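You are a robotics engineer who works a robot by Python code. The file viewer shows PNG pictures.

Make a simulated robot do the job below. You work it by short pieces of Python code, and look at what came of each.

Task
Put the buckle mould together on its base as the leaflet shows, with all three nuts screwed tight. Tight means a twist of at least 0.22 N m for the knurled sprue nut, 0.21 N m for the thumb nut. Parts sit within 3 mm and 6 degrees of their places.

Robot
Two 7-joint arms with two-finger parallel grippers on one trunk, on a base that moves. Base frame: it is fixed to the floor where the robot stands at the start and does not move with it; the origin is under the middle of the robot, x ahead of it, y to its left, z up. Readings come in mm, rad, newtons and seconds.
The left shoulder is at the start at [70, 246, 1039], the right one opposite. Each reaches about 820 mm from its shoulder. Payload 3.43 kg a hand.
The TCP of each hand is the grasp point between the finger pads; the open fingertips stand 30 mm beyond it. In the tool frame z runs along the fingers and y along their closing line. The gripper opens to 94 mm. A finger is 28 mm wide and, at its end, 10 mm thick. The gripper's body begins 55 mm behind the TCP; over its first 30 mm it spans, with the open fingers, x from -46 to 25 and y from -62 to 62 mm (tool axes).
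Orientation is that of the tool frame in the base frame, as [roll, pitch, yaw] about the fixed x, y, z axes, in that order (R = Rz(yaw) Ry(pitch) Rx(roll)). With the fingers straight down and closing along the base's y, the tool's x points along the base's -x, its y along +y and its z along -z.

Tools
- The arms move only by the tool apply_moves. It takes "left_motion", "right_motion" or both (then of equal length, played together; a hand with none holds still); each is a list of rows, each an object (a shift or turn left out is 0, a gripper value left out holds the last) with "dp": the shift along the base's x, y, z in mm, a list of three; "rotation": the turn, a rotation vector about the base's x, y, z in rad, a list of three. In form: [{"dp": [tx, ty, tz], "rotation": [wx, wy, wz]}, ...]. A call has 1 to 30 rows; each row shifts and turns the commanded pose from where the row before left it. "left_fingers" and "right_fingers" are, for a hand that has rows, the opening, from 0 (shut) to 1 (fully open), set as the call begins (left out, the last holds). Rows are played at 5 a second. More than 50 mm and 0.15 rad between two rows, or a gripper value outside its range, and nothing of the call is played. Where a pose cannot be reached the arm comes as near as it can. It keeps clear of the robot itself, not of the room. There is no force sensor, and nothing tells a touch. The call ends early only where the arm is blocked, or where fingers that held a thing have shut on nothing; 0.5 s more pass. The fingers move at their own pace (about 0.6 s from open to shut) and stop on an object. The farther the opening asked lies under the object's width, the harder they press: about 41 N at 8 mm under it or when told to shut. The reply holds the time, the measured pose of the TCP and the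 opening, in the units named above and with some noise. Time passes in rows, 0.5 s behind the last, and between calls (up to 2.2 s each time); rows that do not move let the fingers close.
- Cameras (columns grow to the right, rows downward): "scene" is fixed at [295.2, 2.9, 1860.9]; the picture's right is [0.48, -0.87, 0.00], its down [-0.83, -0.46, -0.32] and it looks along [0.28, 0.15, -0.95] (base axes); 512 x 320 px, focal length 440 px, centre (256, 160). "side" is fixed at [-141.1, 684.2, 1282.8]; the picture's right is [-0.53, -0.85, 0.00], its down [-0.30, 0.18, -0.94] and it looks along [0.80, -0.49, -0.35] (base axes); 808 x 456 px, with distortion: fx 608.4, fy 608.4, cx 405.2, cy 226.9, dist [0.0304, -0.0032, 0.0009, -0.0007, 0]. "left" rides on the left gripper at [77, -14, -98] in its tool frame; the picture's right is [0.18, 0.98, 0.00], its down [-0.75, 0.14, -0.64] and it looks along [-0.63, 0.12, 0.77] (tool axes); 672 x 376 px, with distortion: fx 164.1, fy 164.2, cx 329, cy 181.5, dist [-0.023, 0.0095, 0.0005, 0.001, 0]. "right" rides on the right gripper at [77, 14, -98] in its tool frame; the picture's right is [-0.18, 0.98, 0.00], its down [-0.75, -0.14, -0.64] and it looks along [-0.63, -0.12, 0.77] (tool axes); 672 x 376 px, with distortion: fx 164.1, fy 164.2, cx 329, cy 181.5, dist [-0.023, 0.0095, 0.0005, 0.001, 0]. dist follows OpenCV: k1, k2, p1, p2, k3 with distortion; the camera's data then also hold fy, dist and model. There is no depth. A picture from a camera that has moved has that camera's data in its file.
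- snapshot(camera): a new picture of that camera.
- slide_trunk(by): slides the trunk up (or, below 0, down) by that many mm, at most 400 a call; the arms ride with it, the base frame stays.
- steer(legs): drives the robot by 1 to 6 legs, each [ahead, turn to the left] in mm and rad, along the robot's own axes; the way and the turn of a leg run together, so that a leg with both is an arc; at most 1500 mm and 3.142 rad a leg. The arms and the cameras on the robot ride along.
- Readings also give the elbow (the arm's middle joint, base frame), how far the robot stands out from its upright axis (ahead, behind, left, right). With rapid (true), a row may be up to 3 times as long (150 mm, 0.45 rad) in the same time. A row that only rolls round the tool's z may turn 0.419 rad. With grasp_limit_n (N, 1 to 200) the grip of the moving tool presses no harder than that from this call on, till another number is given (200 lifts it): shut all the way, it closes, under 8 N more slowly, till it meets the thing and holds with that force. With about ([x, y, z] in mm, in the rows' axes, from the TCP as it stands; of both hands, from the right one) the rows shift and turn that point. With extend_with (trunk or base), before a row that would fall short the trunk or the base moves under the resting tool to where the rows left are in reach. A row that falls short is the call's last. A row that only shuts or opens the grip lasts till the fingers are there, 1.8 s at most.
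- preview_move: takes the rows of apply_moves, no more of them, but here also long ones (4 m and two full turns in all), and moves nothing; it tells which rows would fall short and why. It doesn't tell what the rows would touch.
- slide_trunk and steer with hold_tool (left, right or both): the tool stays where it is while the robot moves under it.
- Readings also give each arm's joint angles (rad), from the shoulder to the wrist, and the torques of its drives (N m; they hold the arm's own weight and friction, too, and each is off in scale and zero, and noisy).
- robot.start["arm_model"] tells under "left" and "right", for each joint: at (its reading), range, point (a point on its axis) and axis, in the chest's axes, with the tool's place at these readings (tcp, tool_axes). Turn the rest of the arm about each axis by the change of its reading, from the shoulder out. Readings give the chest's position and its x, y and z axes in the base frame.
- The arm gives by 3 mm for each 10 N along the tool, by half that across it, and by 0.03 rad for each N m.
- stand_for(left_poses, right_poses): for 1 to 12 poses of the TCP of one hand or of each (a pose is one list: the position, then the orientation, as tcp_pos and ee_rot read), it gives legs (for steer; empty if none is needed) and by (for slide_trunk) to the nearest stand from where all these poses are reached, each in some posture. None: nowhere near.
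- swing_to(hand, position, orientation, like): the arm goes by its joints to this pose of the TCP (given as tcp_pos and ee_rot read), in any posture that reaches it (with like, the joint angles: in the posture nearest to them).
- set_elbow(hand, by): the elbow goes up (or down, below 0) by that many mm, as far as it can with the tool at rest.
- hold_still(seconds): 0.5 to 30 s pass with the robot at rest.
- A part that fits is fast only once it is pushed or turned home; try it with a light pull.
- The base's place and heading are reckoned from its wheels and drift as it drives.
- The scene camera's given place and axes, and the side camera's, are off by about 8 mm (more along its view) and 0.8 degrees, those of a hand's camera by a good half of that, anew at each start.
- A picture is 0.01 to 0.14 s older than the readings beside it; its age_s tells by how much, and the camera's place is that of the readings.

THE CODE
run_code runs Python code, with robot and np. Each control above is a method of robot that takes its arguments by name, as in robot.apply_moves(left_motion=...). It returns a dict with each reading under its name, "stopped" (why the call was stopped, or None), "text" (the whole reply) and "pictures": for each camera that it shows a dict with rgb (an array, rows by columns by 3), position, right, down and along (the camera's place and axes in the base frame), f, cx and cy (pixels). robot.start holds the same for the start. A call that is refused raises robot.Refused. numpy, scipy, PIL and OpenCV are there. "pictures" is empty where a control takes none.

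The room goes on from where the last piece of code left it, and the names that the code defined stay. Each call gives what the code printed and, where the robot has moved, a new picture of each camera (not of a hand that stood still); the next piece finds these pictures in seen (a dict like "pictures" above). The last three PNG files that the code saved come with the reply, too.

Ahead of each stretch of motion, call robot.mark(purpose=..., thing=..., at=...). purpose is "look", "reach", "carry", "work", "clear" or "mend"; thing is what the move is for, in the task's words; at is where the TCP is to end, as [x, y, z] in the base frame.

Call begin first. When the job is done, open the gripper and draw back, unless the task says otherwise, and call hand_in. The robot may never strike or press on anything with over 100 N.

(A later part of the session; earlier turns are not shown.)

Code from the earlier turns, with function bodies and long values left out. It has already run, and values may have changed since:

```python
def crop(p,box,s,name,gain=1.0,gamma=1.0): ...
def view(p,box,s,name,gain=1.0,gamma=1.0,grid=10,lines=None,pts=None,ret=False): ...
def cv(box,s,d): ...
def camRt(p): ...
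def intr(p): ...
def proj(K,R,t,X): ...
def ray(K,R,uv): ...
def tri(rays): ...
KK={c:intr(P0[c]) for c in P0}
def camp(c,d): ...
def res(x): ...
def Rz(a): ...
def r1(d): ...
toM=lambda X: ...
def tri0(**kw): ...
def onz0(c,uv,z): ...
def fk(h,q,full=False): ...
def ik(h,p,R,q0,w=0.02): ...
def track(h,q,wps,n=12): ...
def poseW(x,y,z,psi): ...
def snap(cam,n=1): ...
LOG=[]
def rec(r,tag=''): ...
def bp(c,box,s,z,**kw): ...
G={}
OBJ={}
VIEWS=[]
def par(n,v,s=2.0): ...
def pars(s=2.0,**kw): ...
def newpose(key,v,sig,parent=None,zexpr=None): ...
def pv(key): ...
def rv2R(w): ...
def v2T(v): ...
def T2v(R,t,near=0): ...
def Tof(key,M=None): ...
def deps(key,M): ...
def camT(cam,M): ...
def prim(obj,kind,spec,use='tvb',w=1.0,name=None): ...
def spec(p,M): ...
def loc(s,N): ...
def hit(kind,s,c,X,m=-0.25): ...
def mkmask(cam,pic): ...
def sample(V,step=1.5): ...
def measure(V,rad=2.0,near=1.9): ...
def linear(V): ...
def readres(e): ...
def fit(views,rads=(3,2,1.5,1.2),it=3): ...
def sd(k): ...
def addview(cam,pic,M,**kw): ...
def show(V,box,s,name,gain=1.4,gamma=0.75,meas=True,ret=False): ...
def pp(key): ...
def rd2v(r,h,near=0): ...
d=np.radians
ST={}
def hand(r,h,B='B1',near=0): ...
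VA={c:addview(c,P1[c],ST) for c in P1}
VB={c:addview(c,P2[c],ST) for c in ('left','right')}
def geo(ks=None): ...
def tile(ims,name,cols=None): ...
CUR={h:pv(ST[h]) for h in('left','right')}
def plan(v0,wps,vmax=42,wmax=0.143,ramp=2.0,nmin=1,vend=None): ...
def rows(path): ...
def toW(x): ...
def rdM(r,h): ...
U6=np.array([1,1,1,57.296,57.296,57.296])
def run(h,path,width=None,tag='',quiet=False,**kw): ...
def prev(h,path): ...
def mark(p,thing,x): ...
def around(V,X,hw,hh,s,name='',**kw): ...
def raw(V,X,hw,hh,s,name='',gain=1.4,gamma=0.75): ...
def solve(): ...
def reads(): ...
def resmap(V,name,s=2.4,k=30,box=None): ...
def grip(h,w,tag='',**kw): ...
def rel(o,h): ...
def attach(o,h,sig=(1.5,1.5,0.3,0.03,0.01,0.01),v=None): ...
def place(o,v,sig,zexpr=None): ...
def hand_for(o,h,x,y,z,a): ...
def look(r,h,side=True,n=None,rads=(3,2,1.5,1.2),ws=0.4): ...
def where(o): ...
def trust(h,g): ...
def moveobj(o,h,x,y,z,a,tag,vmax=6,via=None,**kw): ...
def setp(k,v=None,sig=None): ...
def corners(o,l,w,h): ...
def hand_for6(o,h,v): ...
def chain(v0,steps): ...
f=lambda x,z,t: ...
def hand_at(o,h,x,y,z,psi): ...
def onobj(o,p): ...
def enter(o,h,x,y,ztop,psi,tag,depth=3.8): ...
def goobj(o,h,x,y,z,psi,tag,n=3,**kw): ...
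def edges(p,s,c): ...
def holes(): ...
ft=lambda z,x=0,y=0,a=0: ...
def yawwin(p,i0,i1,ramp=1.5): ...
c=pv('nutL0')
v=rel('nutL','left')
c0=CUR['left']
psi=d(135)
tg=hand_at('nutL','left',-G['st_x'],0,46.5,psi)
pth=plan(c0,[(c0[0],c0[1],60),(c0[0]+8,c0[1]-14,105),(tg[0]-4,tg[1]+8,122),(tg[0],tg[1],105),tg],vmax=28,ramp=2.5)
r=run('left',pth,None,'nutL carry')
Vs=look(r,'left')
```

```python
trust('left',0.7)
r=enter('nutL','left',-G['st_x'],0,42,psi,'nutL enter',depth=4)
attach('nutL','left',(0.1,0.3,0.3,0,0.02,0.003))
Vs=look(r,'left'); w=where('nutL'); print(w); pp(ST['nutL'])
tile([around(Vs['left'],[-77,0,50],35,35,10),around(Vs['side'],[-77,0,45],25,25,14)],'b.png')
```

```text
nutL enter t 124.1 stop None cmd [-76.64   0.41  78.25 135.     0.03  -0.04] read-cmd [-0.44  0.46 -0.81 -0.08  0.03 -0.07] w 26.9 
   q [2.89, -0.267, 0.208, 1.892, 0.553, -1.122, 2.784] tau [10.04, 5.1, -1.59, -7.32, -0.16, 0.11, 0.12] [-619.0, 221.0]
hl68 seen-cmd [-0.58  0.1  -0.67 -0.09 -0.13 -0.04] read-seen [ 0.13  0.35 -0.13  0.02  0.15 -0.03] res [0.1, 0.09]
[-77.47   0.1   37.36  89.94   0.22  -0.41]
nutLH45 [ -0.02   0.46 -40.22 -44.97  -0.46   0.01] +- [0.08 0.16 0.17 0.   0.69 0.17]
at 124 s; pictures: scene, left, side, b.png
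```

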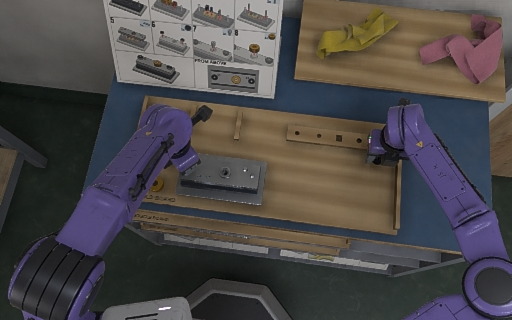

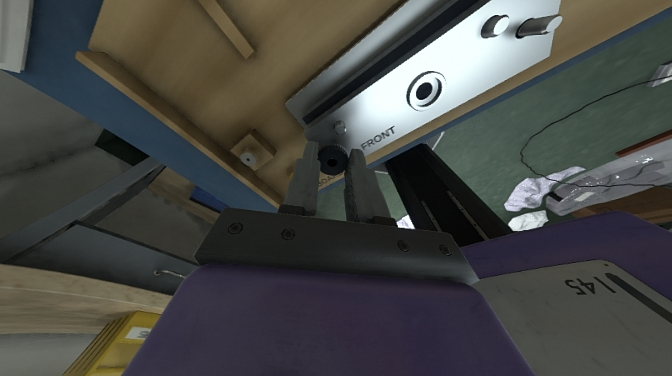

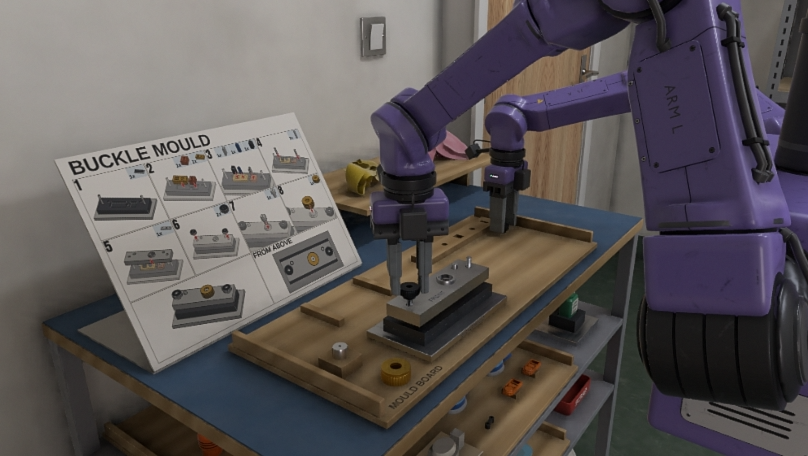

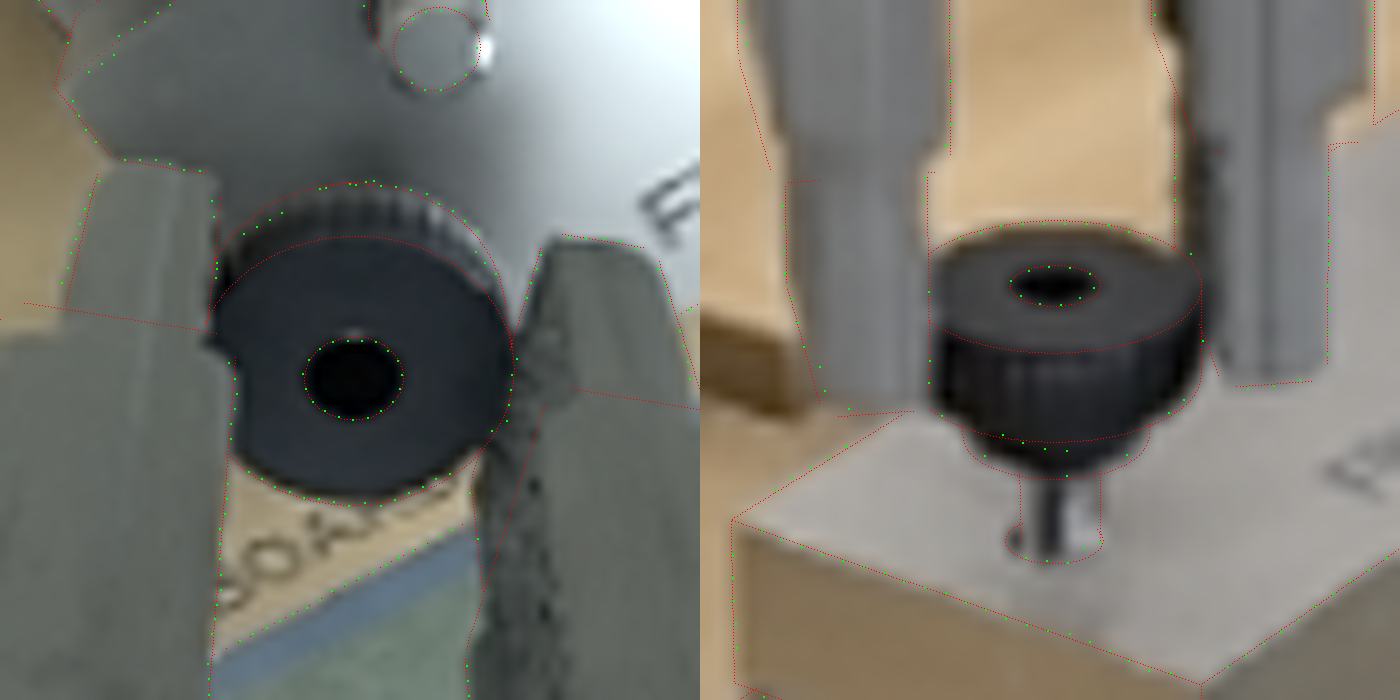

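```python
trust('left',0.6)
for z in(33,29,25.5):
    r=goobj('nutL','left',-G['st_x'],0,z,psi,'nutL lower',n=2)
    Vs=look(r,'left'); w=where('nutL'); print(w)
    if w[2]>z+1.0: break
    trust('left',0.4)
tile([around(Vs['left'],[-77,0,45],35,35,10),around(Vs['side'],[-77,0,40],25,25,14)],'b.png')
```

```text
nutL lower t 125.2 stop None cmd [-76.44   0.56  73.21 135.    -0.32   0.33] read-cmd [ 0.12 -1.61  0.04  0.38  0.3   0.06] w 26.9 
   q [2.873, -0.23, 0.237, 1.895, 0.478, -1.1, 2.841] tau [10.8, 4.57, -0.7, -6.88, -0.23, -0.24, 0.15] [-619.0, 221.0]
hl69 seen-cmd [-0.22 -0.67 -0.2   0.33  0.2   0.15] read-seen [ 0.33 -0.92  0.23  0.05  0.1  -0.09] res [0.1, 0.09]
[-77.24  -0.44  32.78  90.36   0.48  -0.13]
nutL lower t 125.9 stop None cmd [-76.31   0.67  69.22 135.    -0.6    0.62] read-cmd [-0.74 -0.78  2.72  0.38  0.33 -0.48] w 26.9 
   q [2.864, -0.227, 0.236, 1.892, 0.48, -1.1, 2.838] tau [9.26, 3.44, -0.04, -5.35, 0.02, -0.11, 0.22] [-619.0, 221.0]
hl70 seen-cmd [-0.4  -0.44  2.31  0.29  0.29 -0.42] read-seen [-0.34 -0.33  0.4   0.09  0.04 -0.07] res [0.1, 0.09]
[-77.05  -0.19  31.23  90.32   0.3   -0.42]
at 126 s; pictures: scene, left, side, b.png
```

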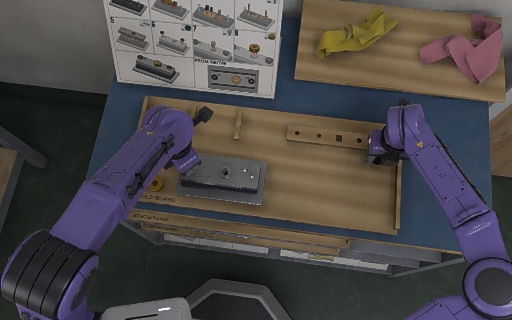

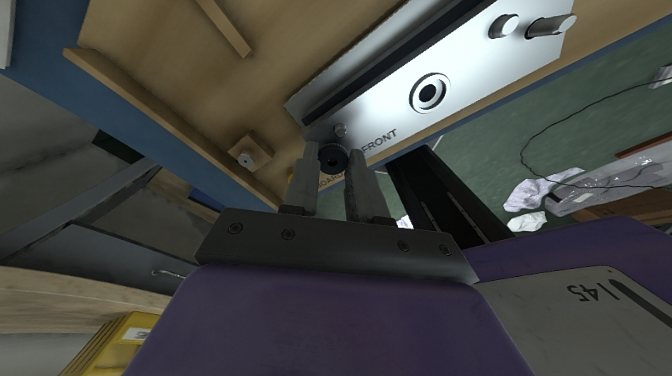

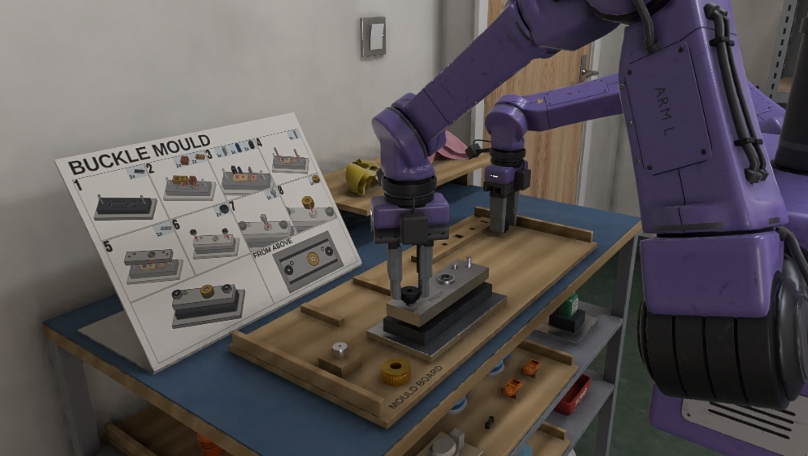

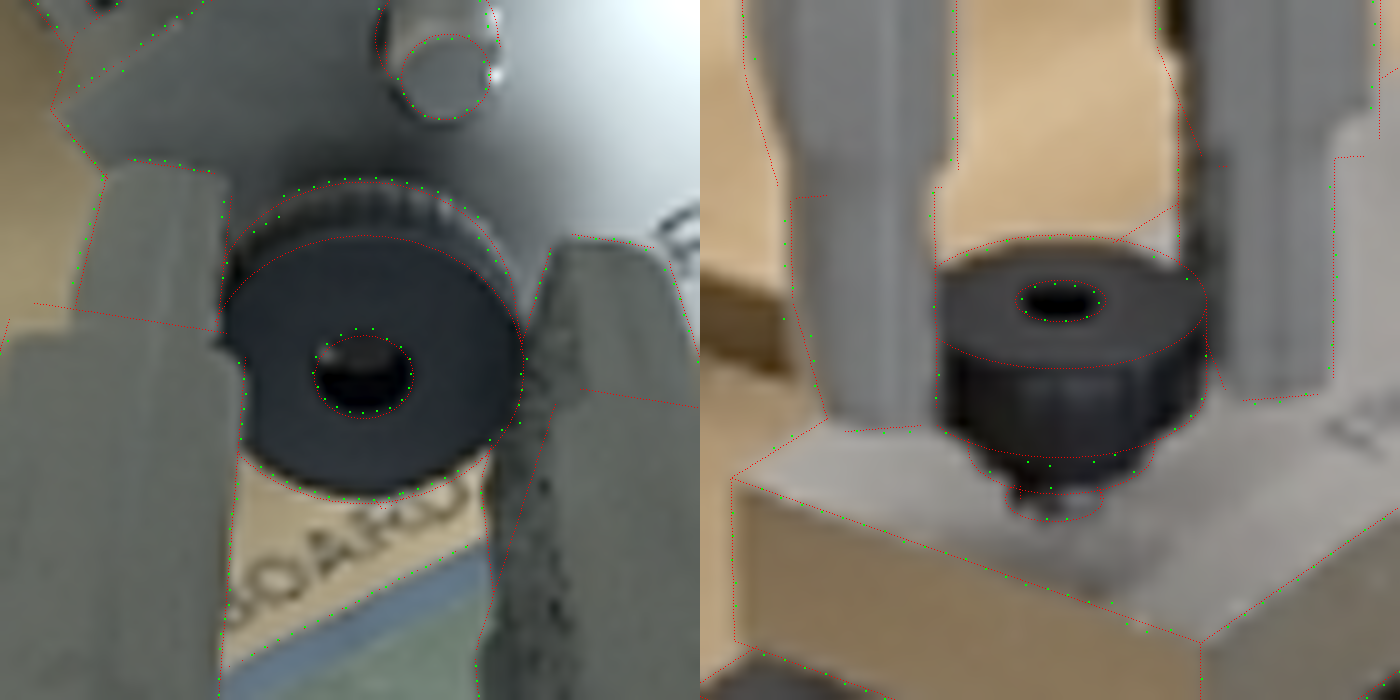

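```python
attach('nutL','left',(0.1,0.3,0.3,0,0.003,0.003),np.r_[0,0.5,-40.25,pv(ST['nutL'])[3],0,0])
def rollpath(v0,ang,first=None,step=0.40):
    P=[np.array(v0,float)]; s=np.sign(ang); rem=abs(ang)
    if first is not None:
        f=np.array(first,float); a=min(0.13,rem); f[3]=v0[3]+s*a; P.append(f); rem-=a
    n=int(np.ceil(rem/step-1e-9))
    for i in range(n): P.append(P[-1]+[0,0,0,s*rem/n,0,0])
    return np.array(P)
sx=-G['st_x']
mark('work','thumb nut',[sx,0,66.2])
prev('left',rollpath(CUR['left'],-5.7,[sx+0.2,0.3,69.5,0,0,0]))
r=run('left',rollpath(CUR['left'],-1.7,[sx+0.2,0.3,69.5,0,0,0]),None,'nutL turn')
Vs=look(r,'left'); w=where('nutL'); print(w); pp(ST['nutL']); print([l for l in r['text'].split('\n') if 'allow' in l])
tile([around(Vs['left'],[-77,0,45],35,35,10),around(Vs['side'],[-77,0,40],25,25,14)],'b.png')
```

```text
every row is in reach
nutL turn t 127.5 stop None cmd [-76.78   0.3   69.5   37.6    0.     0.  ] read-cmd [-0.31 -0.81  2.03  0.04  0.08  0.18] w 26.9 
   q [2.731, 0.148, 0.471, 1.897, -0.072, -1.133, 1.576] tau [9.64, 1.57, 3.49, -6.45, -0.03, 0.1, 0.16] [-619.0, 221.0]
hl71 seen-cmd [ 0.07 -0.51  1.55  0.04  0.11  0.25] read-seen [-0.37 -0.29  0.44 -0.   -0.03 -0.07] res [0.11, 0.1]
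[-77.01   0.07  30.53  -7.34   0.1    0.25]
nutLH46 [  0.02   0.24 -40.53 -44.97   0.     0.01] +- [0.08 0.17 0.24 0.   0.17 0.17]
["left joints allow a turn about the tool's z of: [6.109, -1.92]"]
at 127 s; pictures: scene, left, side, b.png
```

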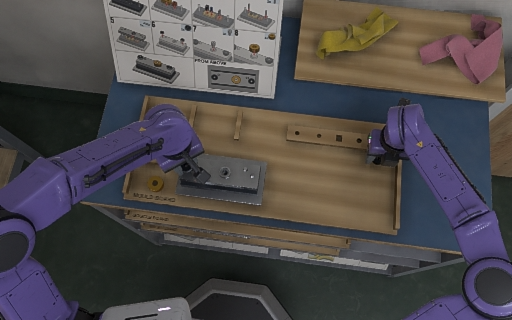

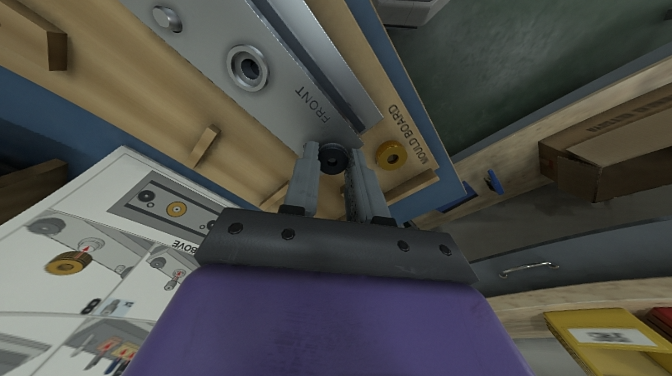

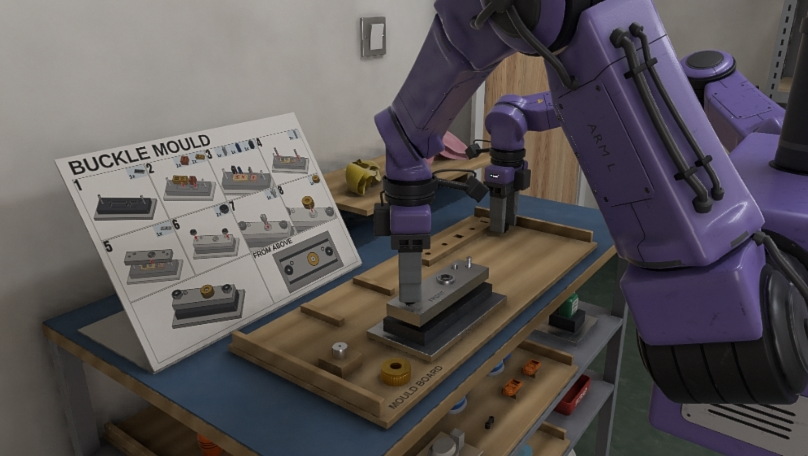

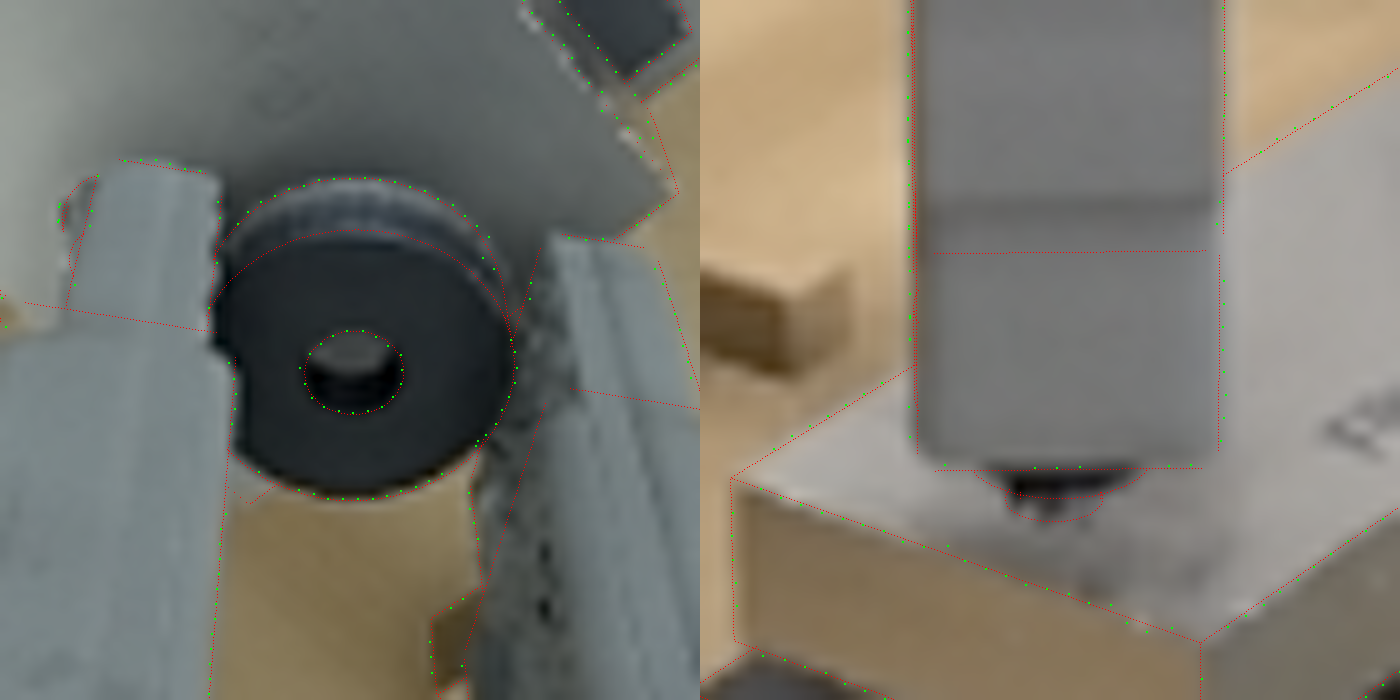

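```python
def renut(o,h):
    v=pv(ST[o]); attach(o,h,(0.1,0.4,0.3,0,0.003,0.003),np.r_[0,v[1],v[2],v[3],0,0])
def allow(r): print([l for l in r['text'].split('\n') if 'allow' in l])
r=run('left',rollpath(CUR['left'],-4.4,[sx+0.1,0.3,68.7,0,0,0]),None,'nutL turn')
renut('nutL','left')
Vs=look(r,'left'); w=where('nutL'); print(w); pp(ST['nutL']); allow(r)
tile([around(Vs['left'],[-77,0,45],35,35,10),around(Vs['side'],[-77,0,40],25,25,14)],'b.png')
```

```text
nutL turn t 130.5 stop None cmd [ -76.88    0.3    68.7  -214.51    0.      0.  ] read-cmd [-0.8   1.26  1.19  0.31  0.16 -0.07] w 26.9 
   q [1.96, 0.712, 1.384, 1.901, -0.677, -1.871, -1.988] tau [12.09, -0.82, 8.55, -3.06, -0.12, -0.01, 0.12] [-619.0, 221.0]
hl72 seen-cmd [ 0.11 -0.18  1.47  0.39  0.15 -0.01] read-seen [-0.89  1.41 -0.27 -0.07  0.01 -0.06] res [0.1, 0.07]
[-76.93  -0.    29.67 100.91   0.16  -0.01]
nutLH47 [  0.01   0.28 -40.5  -44.97  -0.01   0.  ] +- [0.08 0.19 0.25 0.   0.17 0.17]
["left joints allow a turn about the tool's z of: [1.745, -6.283]"]
at 130 s; pictures: scene, left, side, b.png
```

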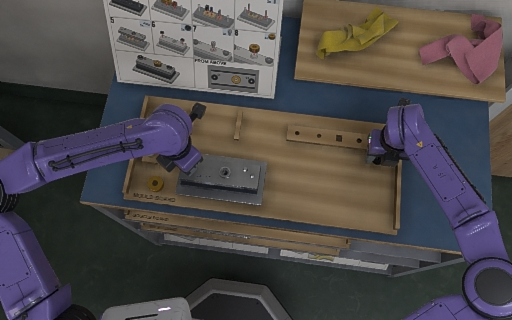

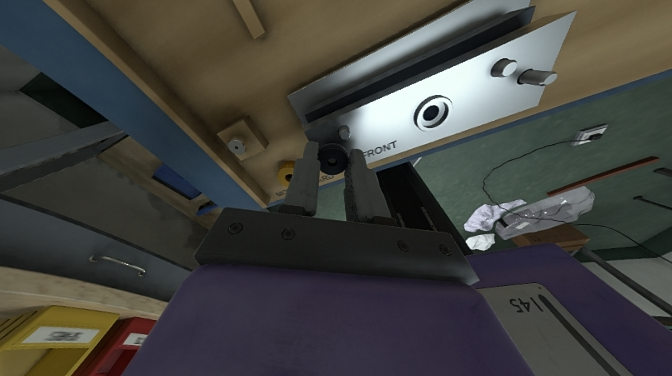

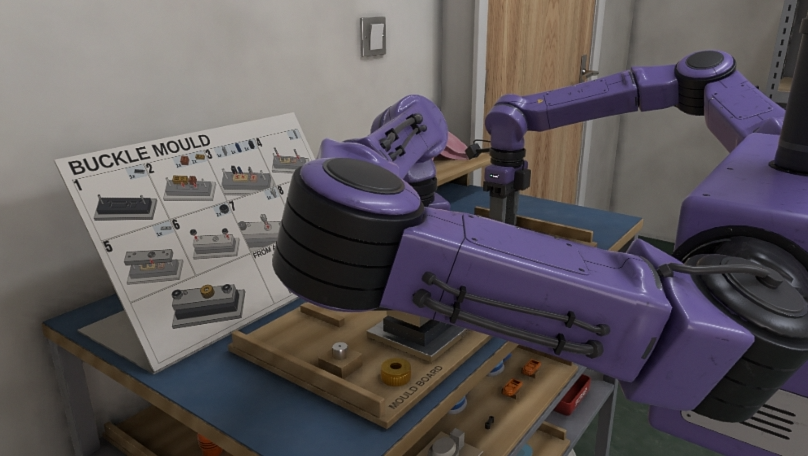

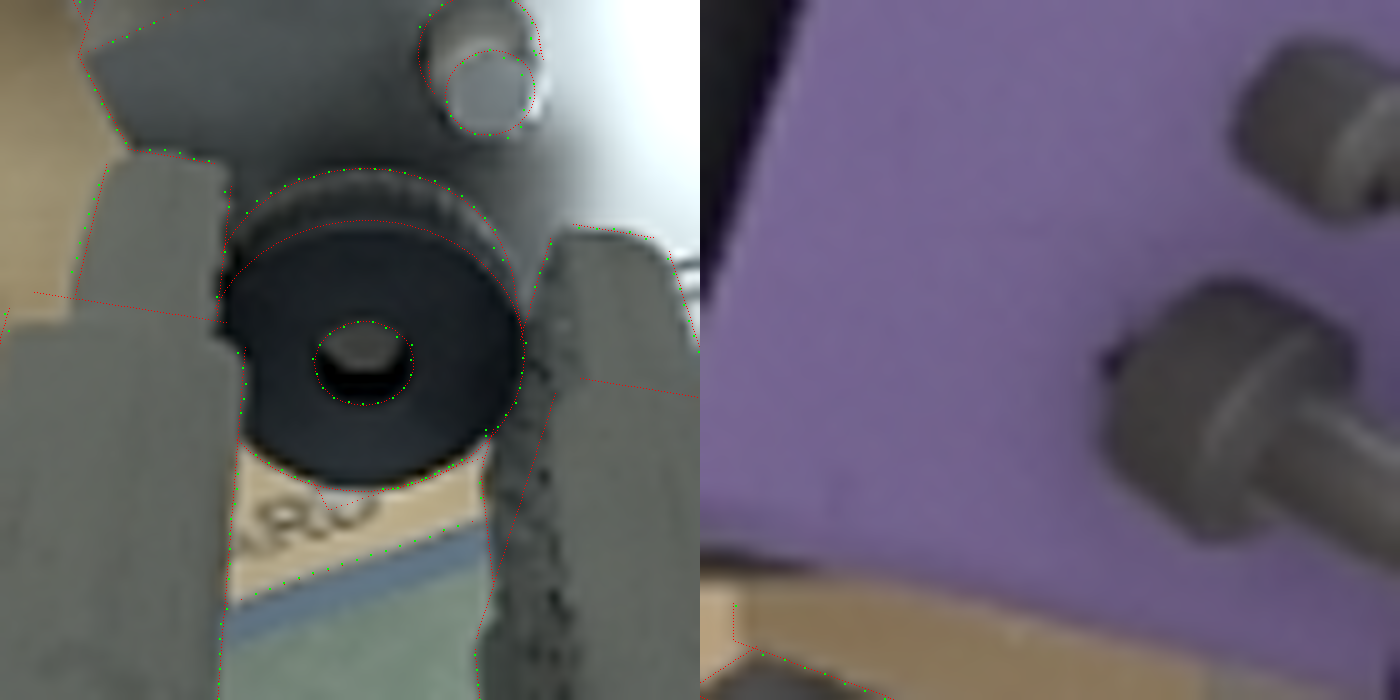

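```python
def triV(*a):
    rs=[]
    for V,uv in a:
        R,t=camT(V['cam'],V['M']); rs.append((t,ray(KK[V['cam']],R,uv)[0]))
    return tri(rs)
post=triV((VA['left'],(462,70)),(VB['left'],(411,112)))
print('post foot',post,'elbow',toM(r['left_elbow']),r['stands out'])
R,t=camT('left',VB['left']['M']); dd=ray(KK['left'],R,(481,213))[0]; print('board corner at post x',t+dd*(post[0]-t[0])/dd[0])
```

```text
post foot [-946.14  204.37 -902.25] elbow [-367.59 -160.69  254.38] [652.0, 272.0, 481.0, 536.0]
board corner at post x [-946.14  322.45  -50.72]
at 130 s; pictures: none, as the robot has not moved
```

```python
def rewind(h,o,xy,znut,psi0,dz,wopen,lim,tag):
    r=grip(h,wopen,tag+' open',quiet=True)
    place(o,[xy[0],xy[1],znut,0,0,0],[0.15,0.15,0.5,0,0.003,0.003])
    r=run(h,rollpath(CUR[h],psi0-CUR[h][3],[xy[0],xy[1],znut+dz,0,0,0]),None,tag+' back')
    Vs=look(r,h,rads=(2,1.5,1.2)); print('  nut',where(o)[:3],'in hand',rel(o,h)[:3])
    return r,Vs
def stroke(h,o,xy,ang,dz,lim,tag,sink=0.7):
    r=grip(h,0,tag+' grip',quiet=True,grasp_limit_n=lim); print('  width',r[h+'_width'])
    v=rel(o,h); z=where(o)[2]; trust(h,[0.5,0.5,1,0.3,0.3,0.3])
    attach(o,h,(0.1,0.5,0.4,0,0.003,0.003),np.r_[0,v[1]*0.6,v[2],v[3],0,0])
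    r=run(h,rollpath(CUR[h],-ang,[xy[0],xy[1],CUR[h][2]-sink,0,0,0]),None,tag+' turn')
    Vs=look(r,h,rads=(2,1.5,1.2)); print('  nut',where(o)[:3],'in hand',rel(o,h)[:3]); allow(r)
    return r,Vs
CUR['left'][:2]+=[0,-0.15]
for k in range(2):
    r,Vs=rewind('left','nutL',(sx,0),where('nutL')[2],d(130),40.3,36,20,'nutL')
    assert r['stopped'] is None
    r,Vs=stroke('left','nutL',(sx,0),6.7,40.3,14,'nutL')
    assert r['stopped'] is None
tile([around(Vs['left'],[-77,0,45],35,35,10),around(Vs['side'],[-77,0,40],25,25,14)],'b.png')
```

```text
nutL back t 134.9 stop None cmd [-76.98   0.    69.97 130.     0.     0.  ] read-cmd [-2.42  0.38  0.13  0.11 -0.02 -0.39] w 36.1 
   q [2.866, -0.216, 0.236, 1.901, 0.471, -1.086, 2.742] tau [10.16, 3.65, -0.77, -7.64, 0.1, 0.11, 0.2] [-619.0, 221.0]
hl73 seen-cmd [-1.1  -0.13  0.76  0.15 -0.1  -0.28] read-seen [-1.29  0.5  -0.62 -0.03  0.08 -0.1 ] res [0.09, 0.1]
  nut [-77.03  -0.02  29.73] in hand [ -0.4   -0.77 -41.  ]
  width 27.1
nutL turn t 140.1 stop None cmd [ -76.98    0.     70.03 -253.84    0.      0.  ] read-cmd [-0.71 -0.83 -0.52  0.    0.21  0.  ] w 27.2 
   q [1.836, 0.724, 1.518, 1.904, -0.695, -1.983, -2.597] tau [12.56, -1.88, 9.25, -2.03, 0.39, 0.1, 0.13] [-619.0, 221.0]
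numpy/_core/fromnumeric.py:3860: RuntimeWarning: Mean of empty slice.
  return _methods._mean(a, axis=axis, dtype=dtype,
numpy/_core/_methods.py:144: RuntimeWarning: invalid value encountered in scalar divide
  ret = ret.dtype.type(ret / rcount)
hl74 seen-cmd [-0.08 -0.23 -0.95  0.2   0.24  0.01] read-seen [-0.62 -0.59  0.44 -0.2  -0.02 -0.01] res [0.12, nan]
  nut [-77.14  -0.09  28.33] in hand [ -0.01   0.08 -40.74]
["left joints allow a turn about the tool's z of: [1.047, -6.283]"]
nutL back t 145.0 stop None cmd [-76.98   0.    68.63 130.     0.     0.  ] read-cmd [-0.17 -0.27 -1.51  0.23 -0.2  -0.17] w 36.0 
   q [2.857, -0.209, 0.244, 1.901, 0.454, -1.077, 2.756] tau [11.03, 3.78, -0.48, -8.03, 0.08, 0.03, 0.17] [-619.0, 221.0]
hl75 seen-cmd [ 0.14 -0.43 -1.69  0.1  -0.26 -0.14] read-seen [-0.3   0.15  0.18  0.13  0.05 -0.03] res [0.08, 0.1]
  nut [-76.99  -0.06  28.4 ] in hand [  0.57  -0.16 -38.54]
  width 27.0
nutL turn t 150.2 stop None cmd [ -76.98    0.     66.24 -253.85    0.      0.  ] read-cmd [ 0.49  0.01 -0.32  0.19  0.2   0.24] w 26.9 
   q [1.829, 0.721, 1.515, 1.904, -0.703, -1.979, -2.597] tau [13.52, -1.9, 9.79, -3.18, -0.16, 0.33, 0.09] [-619.0, 221.0]
hl76 seen-cmd [ 0.01 -0.15 -0.03  0.26  0.15  0.18] read-seen [ 0.47  0.16 -0.29 -0.07  0.05  0.06] res [0.12, nan]
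  nut [-76.82   0.04  27.53] in hand [  0.01  -0.29 -38.68]
["left joints allow a turn about the tool's z of: [1.047, -6.283]"]
at 150 s; pictures: scene, left, side, b.png
```

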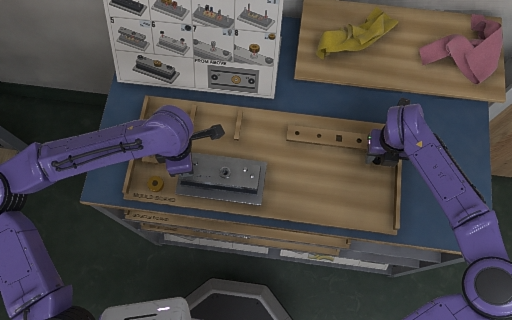

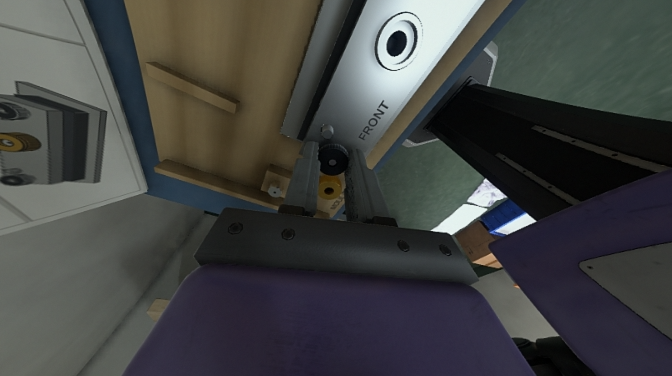

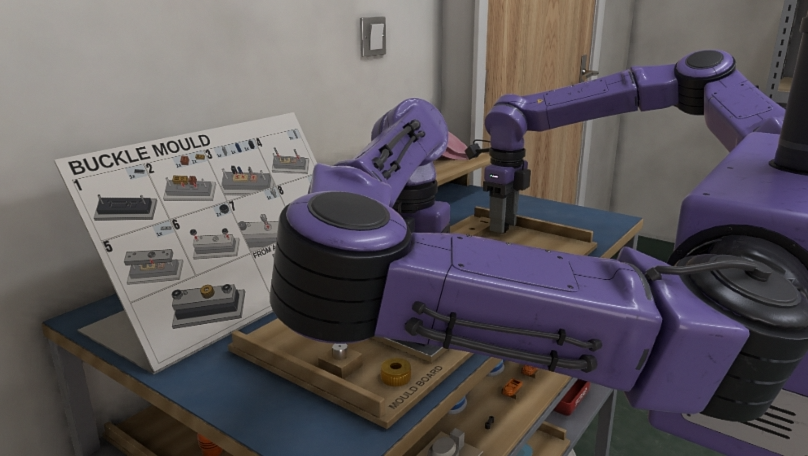

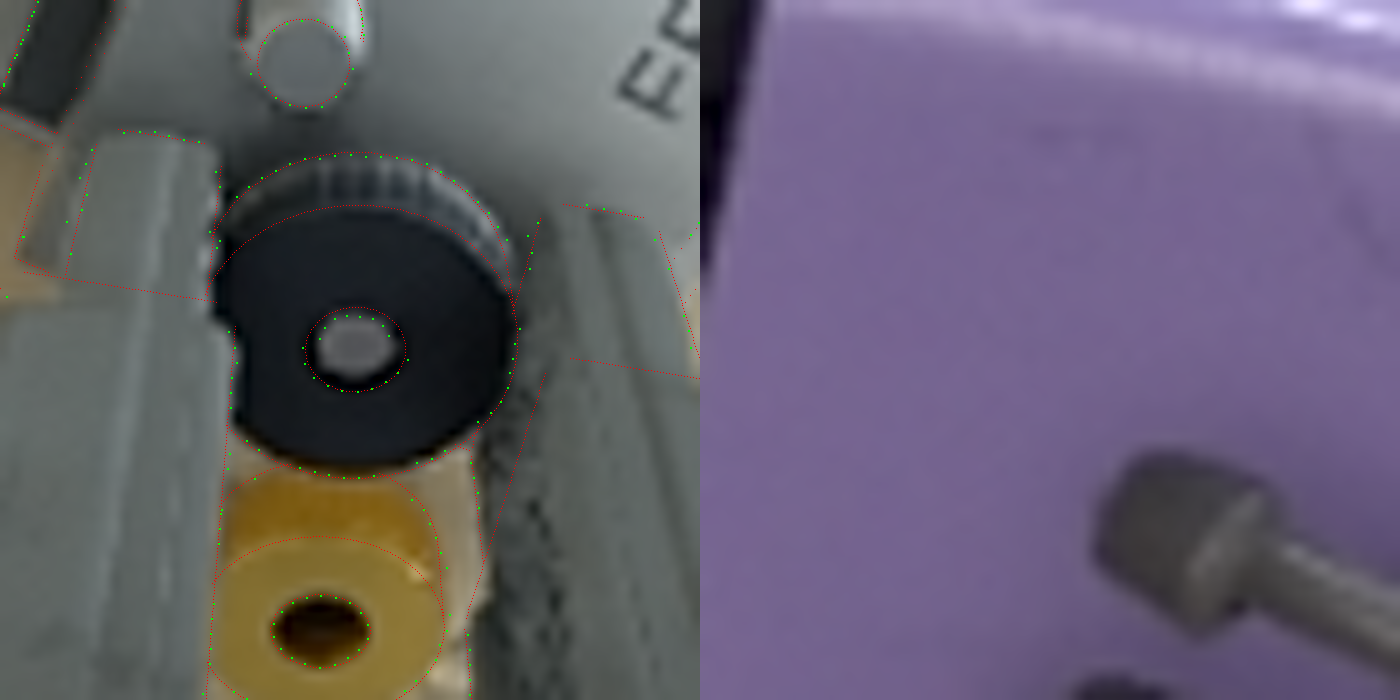

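```python
r,Vs=rewind('left','nutL',(sx,0),27.2,d(135),40.8,36,14,'nutL')
pp(ST['nutL'])
tile([around(Vs['left'],[-77,0,42],35,35,10),around(Vs['side'],[-77,0,35],25,25,14)],'b.png')
print([ (e['tag'],e['left_joint torques'][6]) for e in LOG[-16:]])
T7=np.array([e['left_joint torques'][6] for e in LOG[:60]]); print(T7.mean(),T7.std())
T7=np.array([e['right_joint torques'][6] for e in LOG[:]]); print(T7.mean(),T7.std())
```

```text
nutL back t 155.0 stop None cmd [-76.98   0.    68.   135.     0.     0.  ] read-cmd [ 0.88  1.03  1.22  0.1  -0.02 -0.19] w 36.4 
   q [2.864, -0.23, 0.232, 1.897, 0.489, -1.084, 2.82] tau [10.91, 3.65, -0.78, -7.45, 0.11, 0.22, 0.21] [-619.0, 221.0]
hl77 seen-cmd [ 0.55  0.57  0.92  0.1  -0.11 -0.17] read-seen [ 0.32  0.45  0.29 -0.    0.09 -0.02] res [0.09, 0.11]
  nut [-77.01  -0.01  27.11] in hand [  0.15   0.85 -41.81]
nutLW52 [-77.01  -0.01  27.11   0.     0.01  -0.02] +- [0.1  0.1  0.16 0.   0.17 0.17]
[('nutL carry', 0.13), ('nutL enter', 0.12), ('nutL lower', 0.15), ('nutL lower', 0.22), ('nutL turn', 0.16), ('nutL turn', 0.12), ('nutL open', 0.17), ('nutL back', 0.2), ('nutL grip', 0.22), ('nutL turn', 0.13), ('nutL open', 0.18), ('nutL back', 0.17), ('nutL grip', 0.16), ('nutL turn', 0.09), ('nutL open', 0.21), ('nutL back', 0.21)]
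0.165 0.025852143689321653
0.07679487179487181 0.03760433655241994
at 155 s; pictures: scene, left, side, b.png
```

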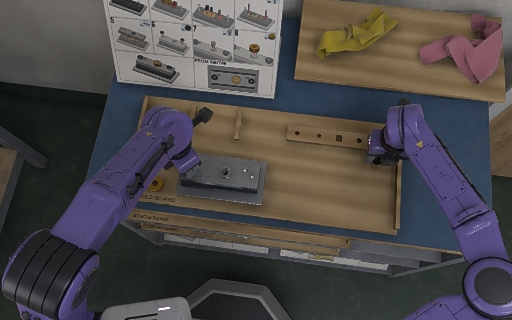

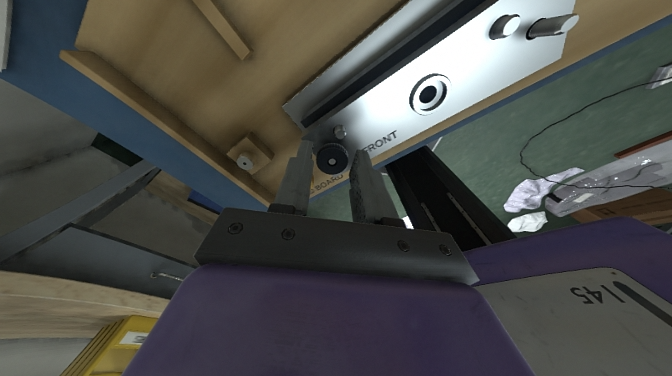

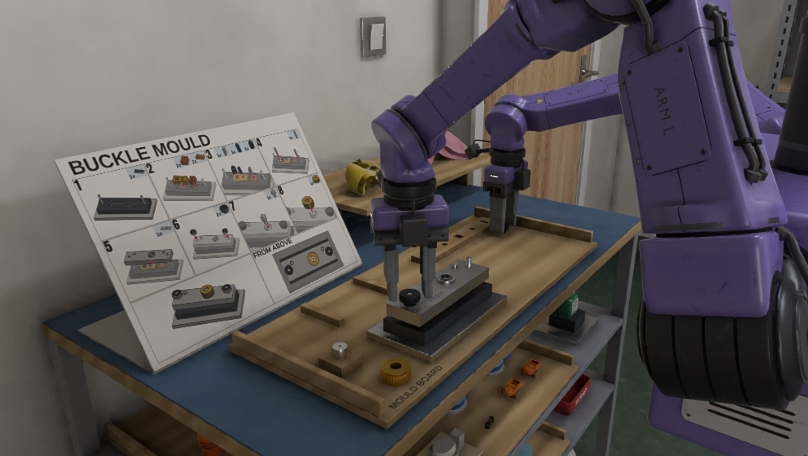

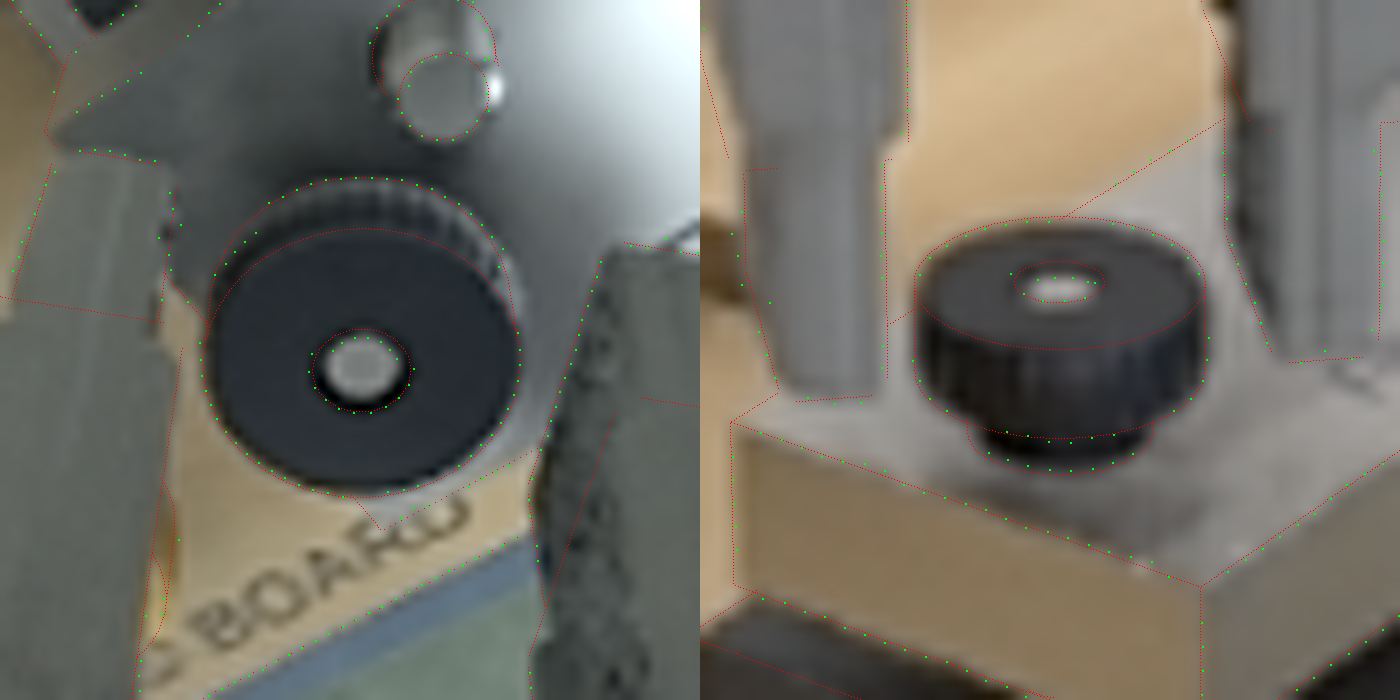

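```python
trust('left',0.7)
v=np.array([sx,0,27.1+40.2,CUR['left'][3],0,0])
r=run('left',[CUR['left'],v],0,'nutL settle',quiet=True,grasp_limit_n=14)
r=grip('left',0,'nutL grip')
Vs=look(r,'left',rads=(2,1.5,1.2)); v=rel('nutL','left'); print(v[:3]); trust('left',[0.5,0.5,1,0.3,0.3,0.3])
assert v[2]<-39.0
attach('nutL','left',(0.1,0.5,0.4,0,0.003,0.003),np.r_[0,v[1]*0.6,v[2],v[3],0,0])
r=run('left',rollpath(CUR['left'],-5.0,[sx,0,CUR['left'][2]-0.8,0,0,0]),None,'nutL turn')
tq=lambda r,h:(0.165-r['left_joint torques'][6]) if h=='left' else (r['right_joint torques'][6]-0.077)
print('torque',tq(r,'left'))
for k in range(5):
    if tq(r,'left')>0.15 or r['stopped']: break
    r=run('left',rollpath(CUR['left'],-0.36,step=0.2),None,'nutL feel',quiet=True); print(CUR['left'][3]*57.3,'torque',tq(r,'left'),(rdM(r,'left')-CUR['left'])*U6)
place('top',pv(ST['top']),[0.3,0.3,0.3,0.004,0.004,0.01])
Vs=look(r,'left',rads=(2,1.5,1.2),side=False); print(where('nutL')); pp(ST['top']); allow(r)
show(Vs['left'],(250,0,450,200),5,'a.png')
```

```text
nutL grip t 156.3 stop None cmd [-76.98   0.    67.3  135.07   0.     0.  ] read-cmd [-0.03  0.09  0.41  0.14  0.19  0.19] w 27.3 
   q [2.866, -0.237, 0.232, 1.904, 0.485, -1.075, 2.819] tau [10.05, 4.09, -0.7, -7.81, 0.09, 0.14, 0.18] [-619.0, 221.0]
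hl78 seen-cmd [-0.1  -0.24 -0.05  0.13  0.1   0.21] read-seen [ 0.07  0.32  0.46  0.01  0.09 -0.03] res [0.09, 0.1]
[ -0.05  -0.26 -40.13]
nutL turn t 160.4 stop None cmd [ -76.98    0.     66.45 -151.37    0.      0.  ] read-cmd [-0.1   1.29 -0.24  0.27 -0.05  0.21] w 27.2 
   q [2.143, 0.663, 1.169, 1.899, -0.639, -1.702, -1.011] tau [15.23, -1.11, 9.82, -5.41, -0.17, -0.06, 0.19] [-619.0, 221.0]
torque -0.024999999999999994
-172.00607882916498 torque 0.05500000000000001 [-0.1   1.29 -0.24  0.09 -0.11 -0.05]
-192.63407882916502 torque 0.07500000000000001 [ 0.09  1.21 -0.24  0.27  0.3   0.03]
-213.26207882916503 torque 0.10500000000000001 [ 0.22  1.27 -0.24  0.15 -0.01  0.19]
-233.89007882916505 torque 0.135 [ 0.28  1.14 -0.24  0.15 -0.03 -0.02]
-254.518078829165 torque 0.155 [ 0.02  1.03 -0.14  0.5  -0.24 -0.13]
hl79 seen-cmd [ 0.15  0.21  0.27  0.55 -0.18 -0.17] read-seen [-0.13  0.81 -0.42 -0.05 -0.06  0.04] res [0.12]
[-76.53   0.16  26.43 -29.15  -0.19  -0.17]
topW54 [-0.61  0.28  8.02 -0.01 -0.08 -0.26] +- [0.18 0.13 0.25 0.14 0.22 0.41]
["left joints allow a turn about the tool's z of: [1.047, -6.283]"]
at 165 s; pictures: scene, left, side, a.png
```

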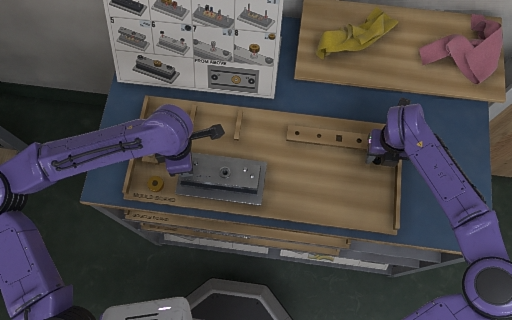

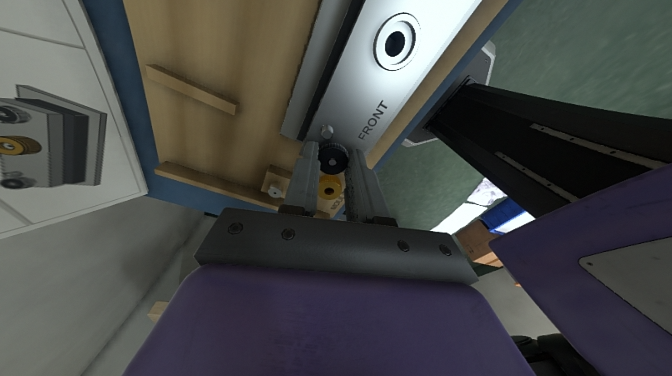

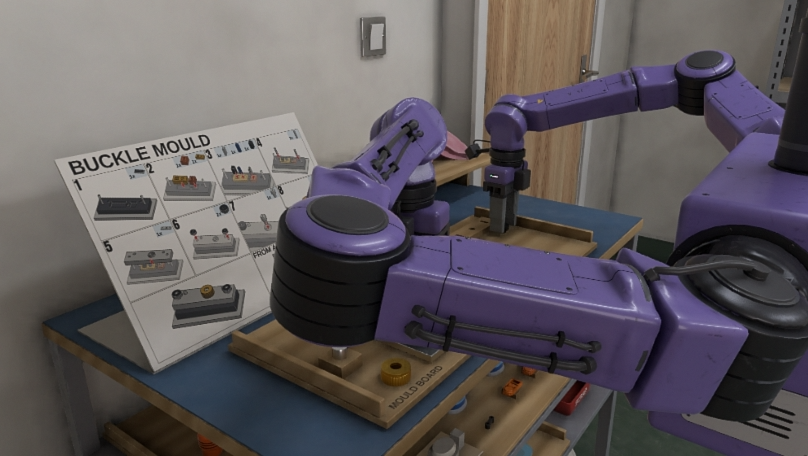

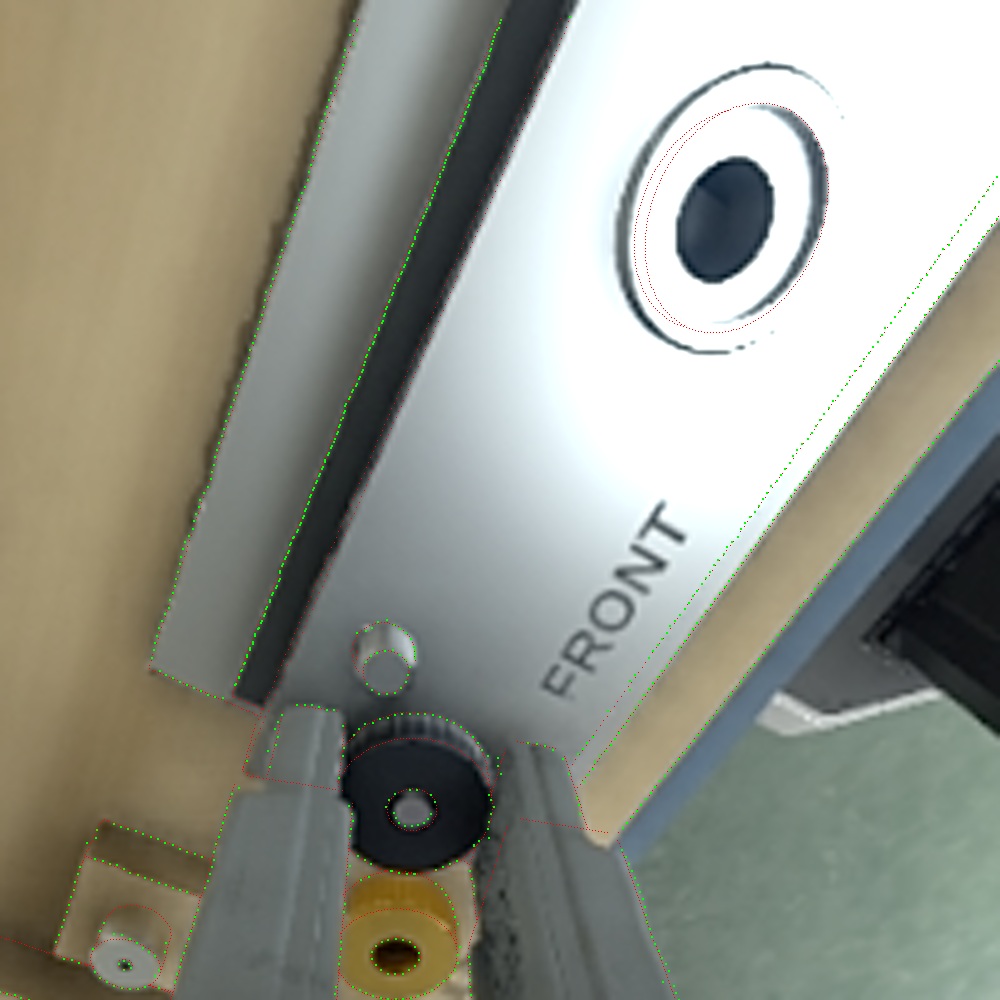

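```python
pars(1.0,bs_x=13,bs_d=26,bs_h=6,bs_i=19.5,bs_o=12)
OBJ['top']=OBJ['top'][:5]
prim('top','cyl','bs_x,0,bs_d,bs_d,tp_h,tp_h+bs_h','tb',0.4)
prim('top','circ','bs_x,0,bs_i,bs_i,tp_h,tp_h+bs_h','t',0.4)
setp(ST['top'],None,[0.3,0.3,1,0.004,0.004,0.03])
fit([V for V in VIEWS if not V.get('off') and len(V['r'])>0],(2,1.2)); geo('bs_x bs_d bs_h bs_i'); pp(ST['top']); pp('topW38'); print(where('nutL'))
V76=[V for V in VIEWS if V['cam']=='left' and V['M']['left']=='hl76'][0]
tile([show(V76,(265,0,450,190),4,'',gain=1,gamma=1.5,ret=True),show(Vs['left'],(265,0,450,190),4,'',gain=1,gamma=1.5,ret=True)],'a.png')
V77=[V for V in VIEWS if V['cam']=='left' and V['M']['left']=='hl71'][0]
V62=[V for V in VIEWS if V['cam']=='right' and V['M']['right']=='hr9'][0]
tile([around(V77,[13,0,30],35,35,10),around(V62,[-27,145,2],40,35,10)],'b.png')
```

```text
bs_x 12.94(0.03), bs_d 26.49(0.05), bs_h 6.06(0.03), bs_i 21.08(0.05)
topW54 [-0.52  0.36  8.13  0.03 -0.07 -0.44] +- [0.16 0.14 0.29 0.14 0.21 0.44]
topW38 [-0.55  0.19  8.12 -0.13 -0.1  -0.06] +- [0.03 0.02 0.05 0.02 0.05 0.02]
[-76.61   0.15  26.37 -29.16  -0.17  -0.18]
at 165 s; pictures: a.png, b.png
```

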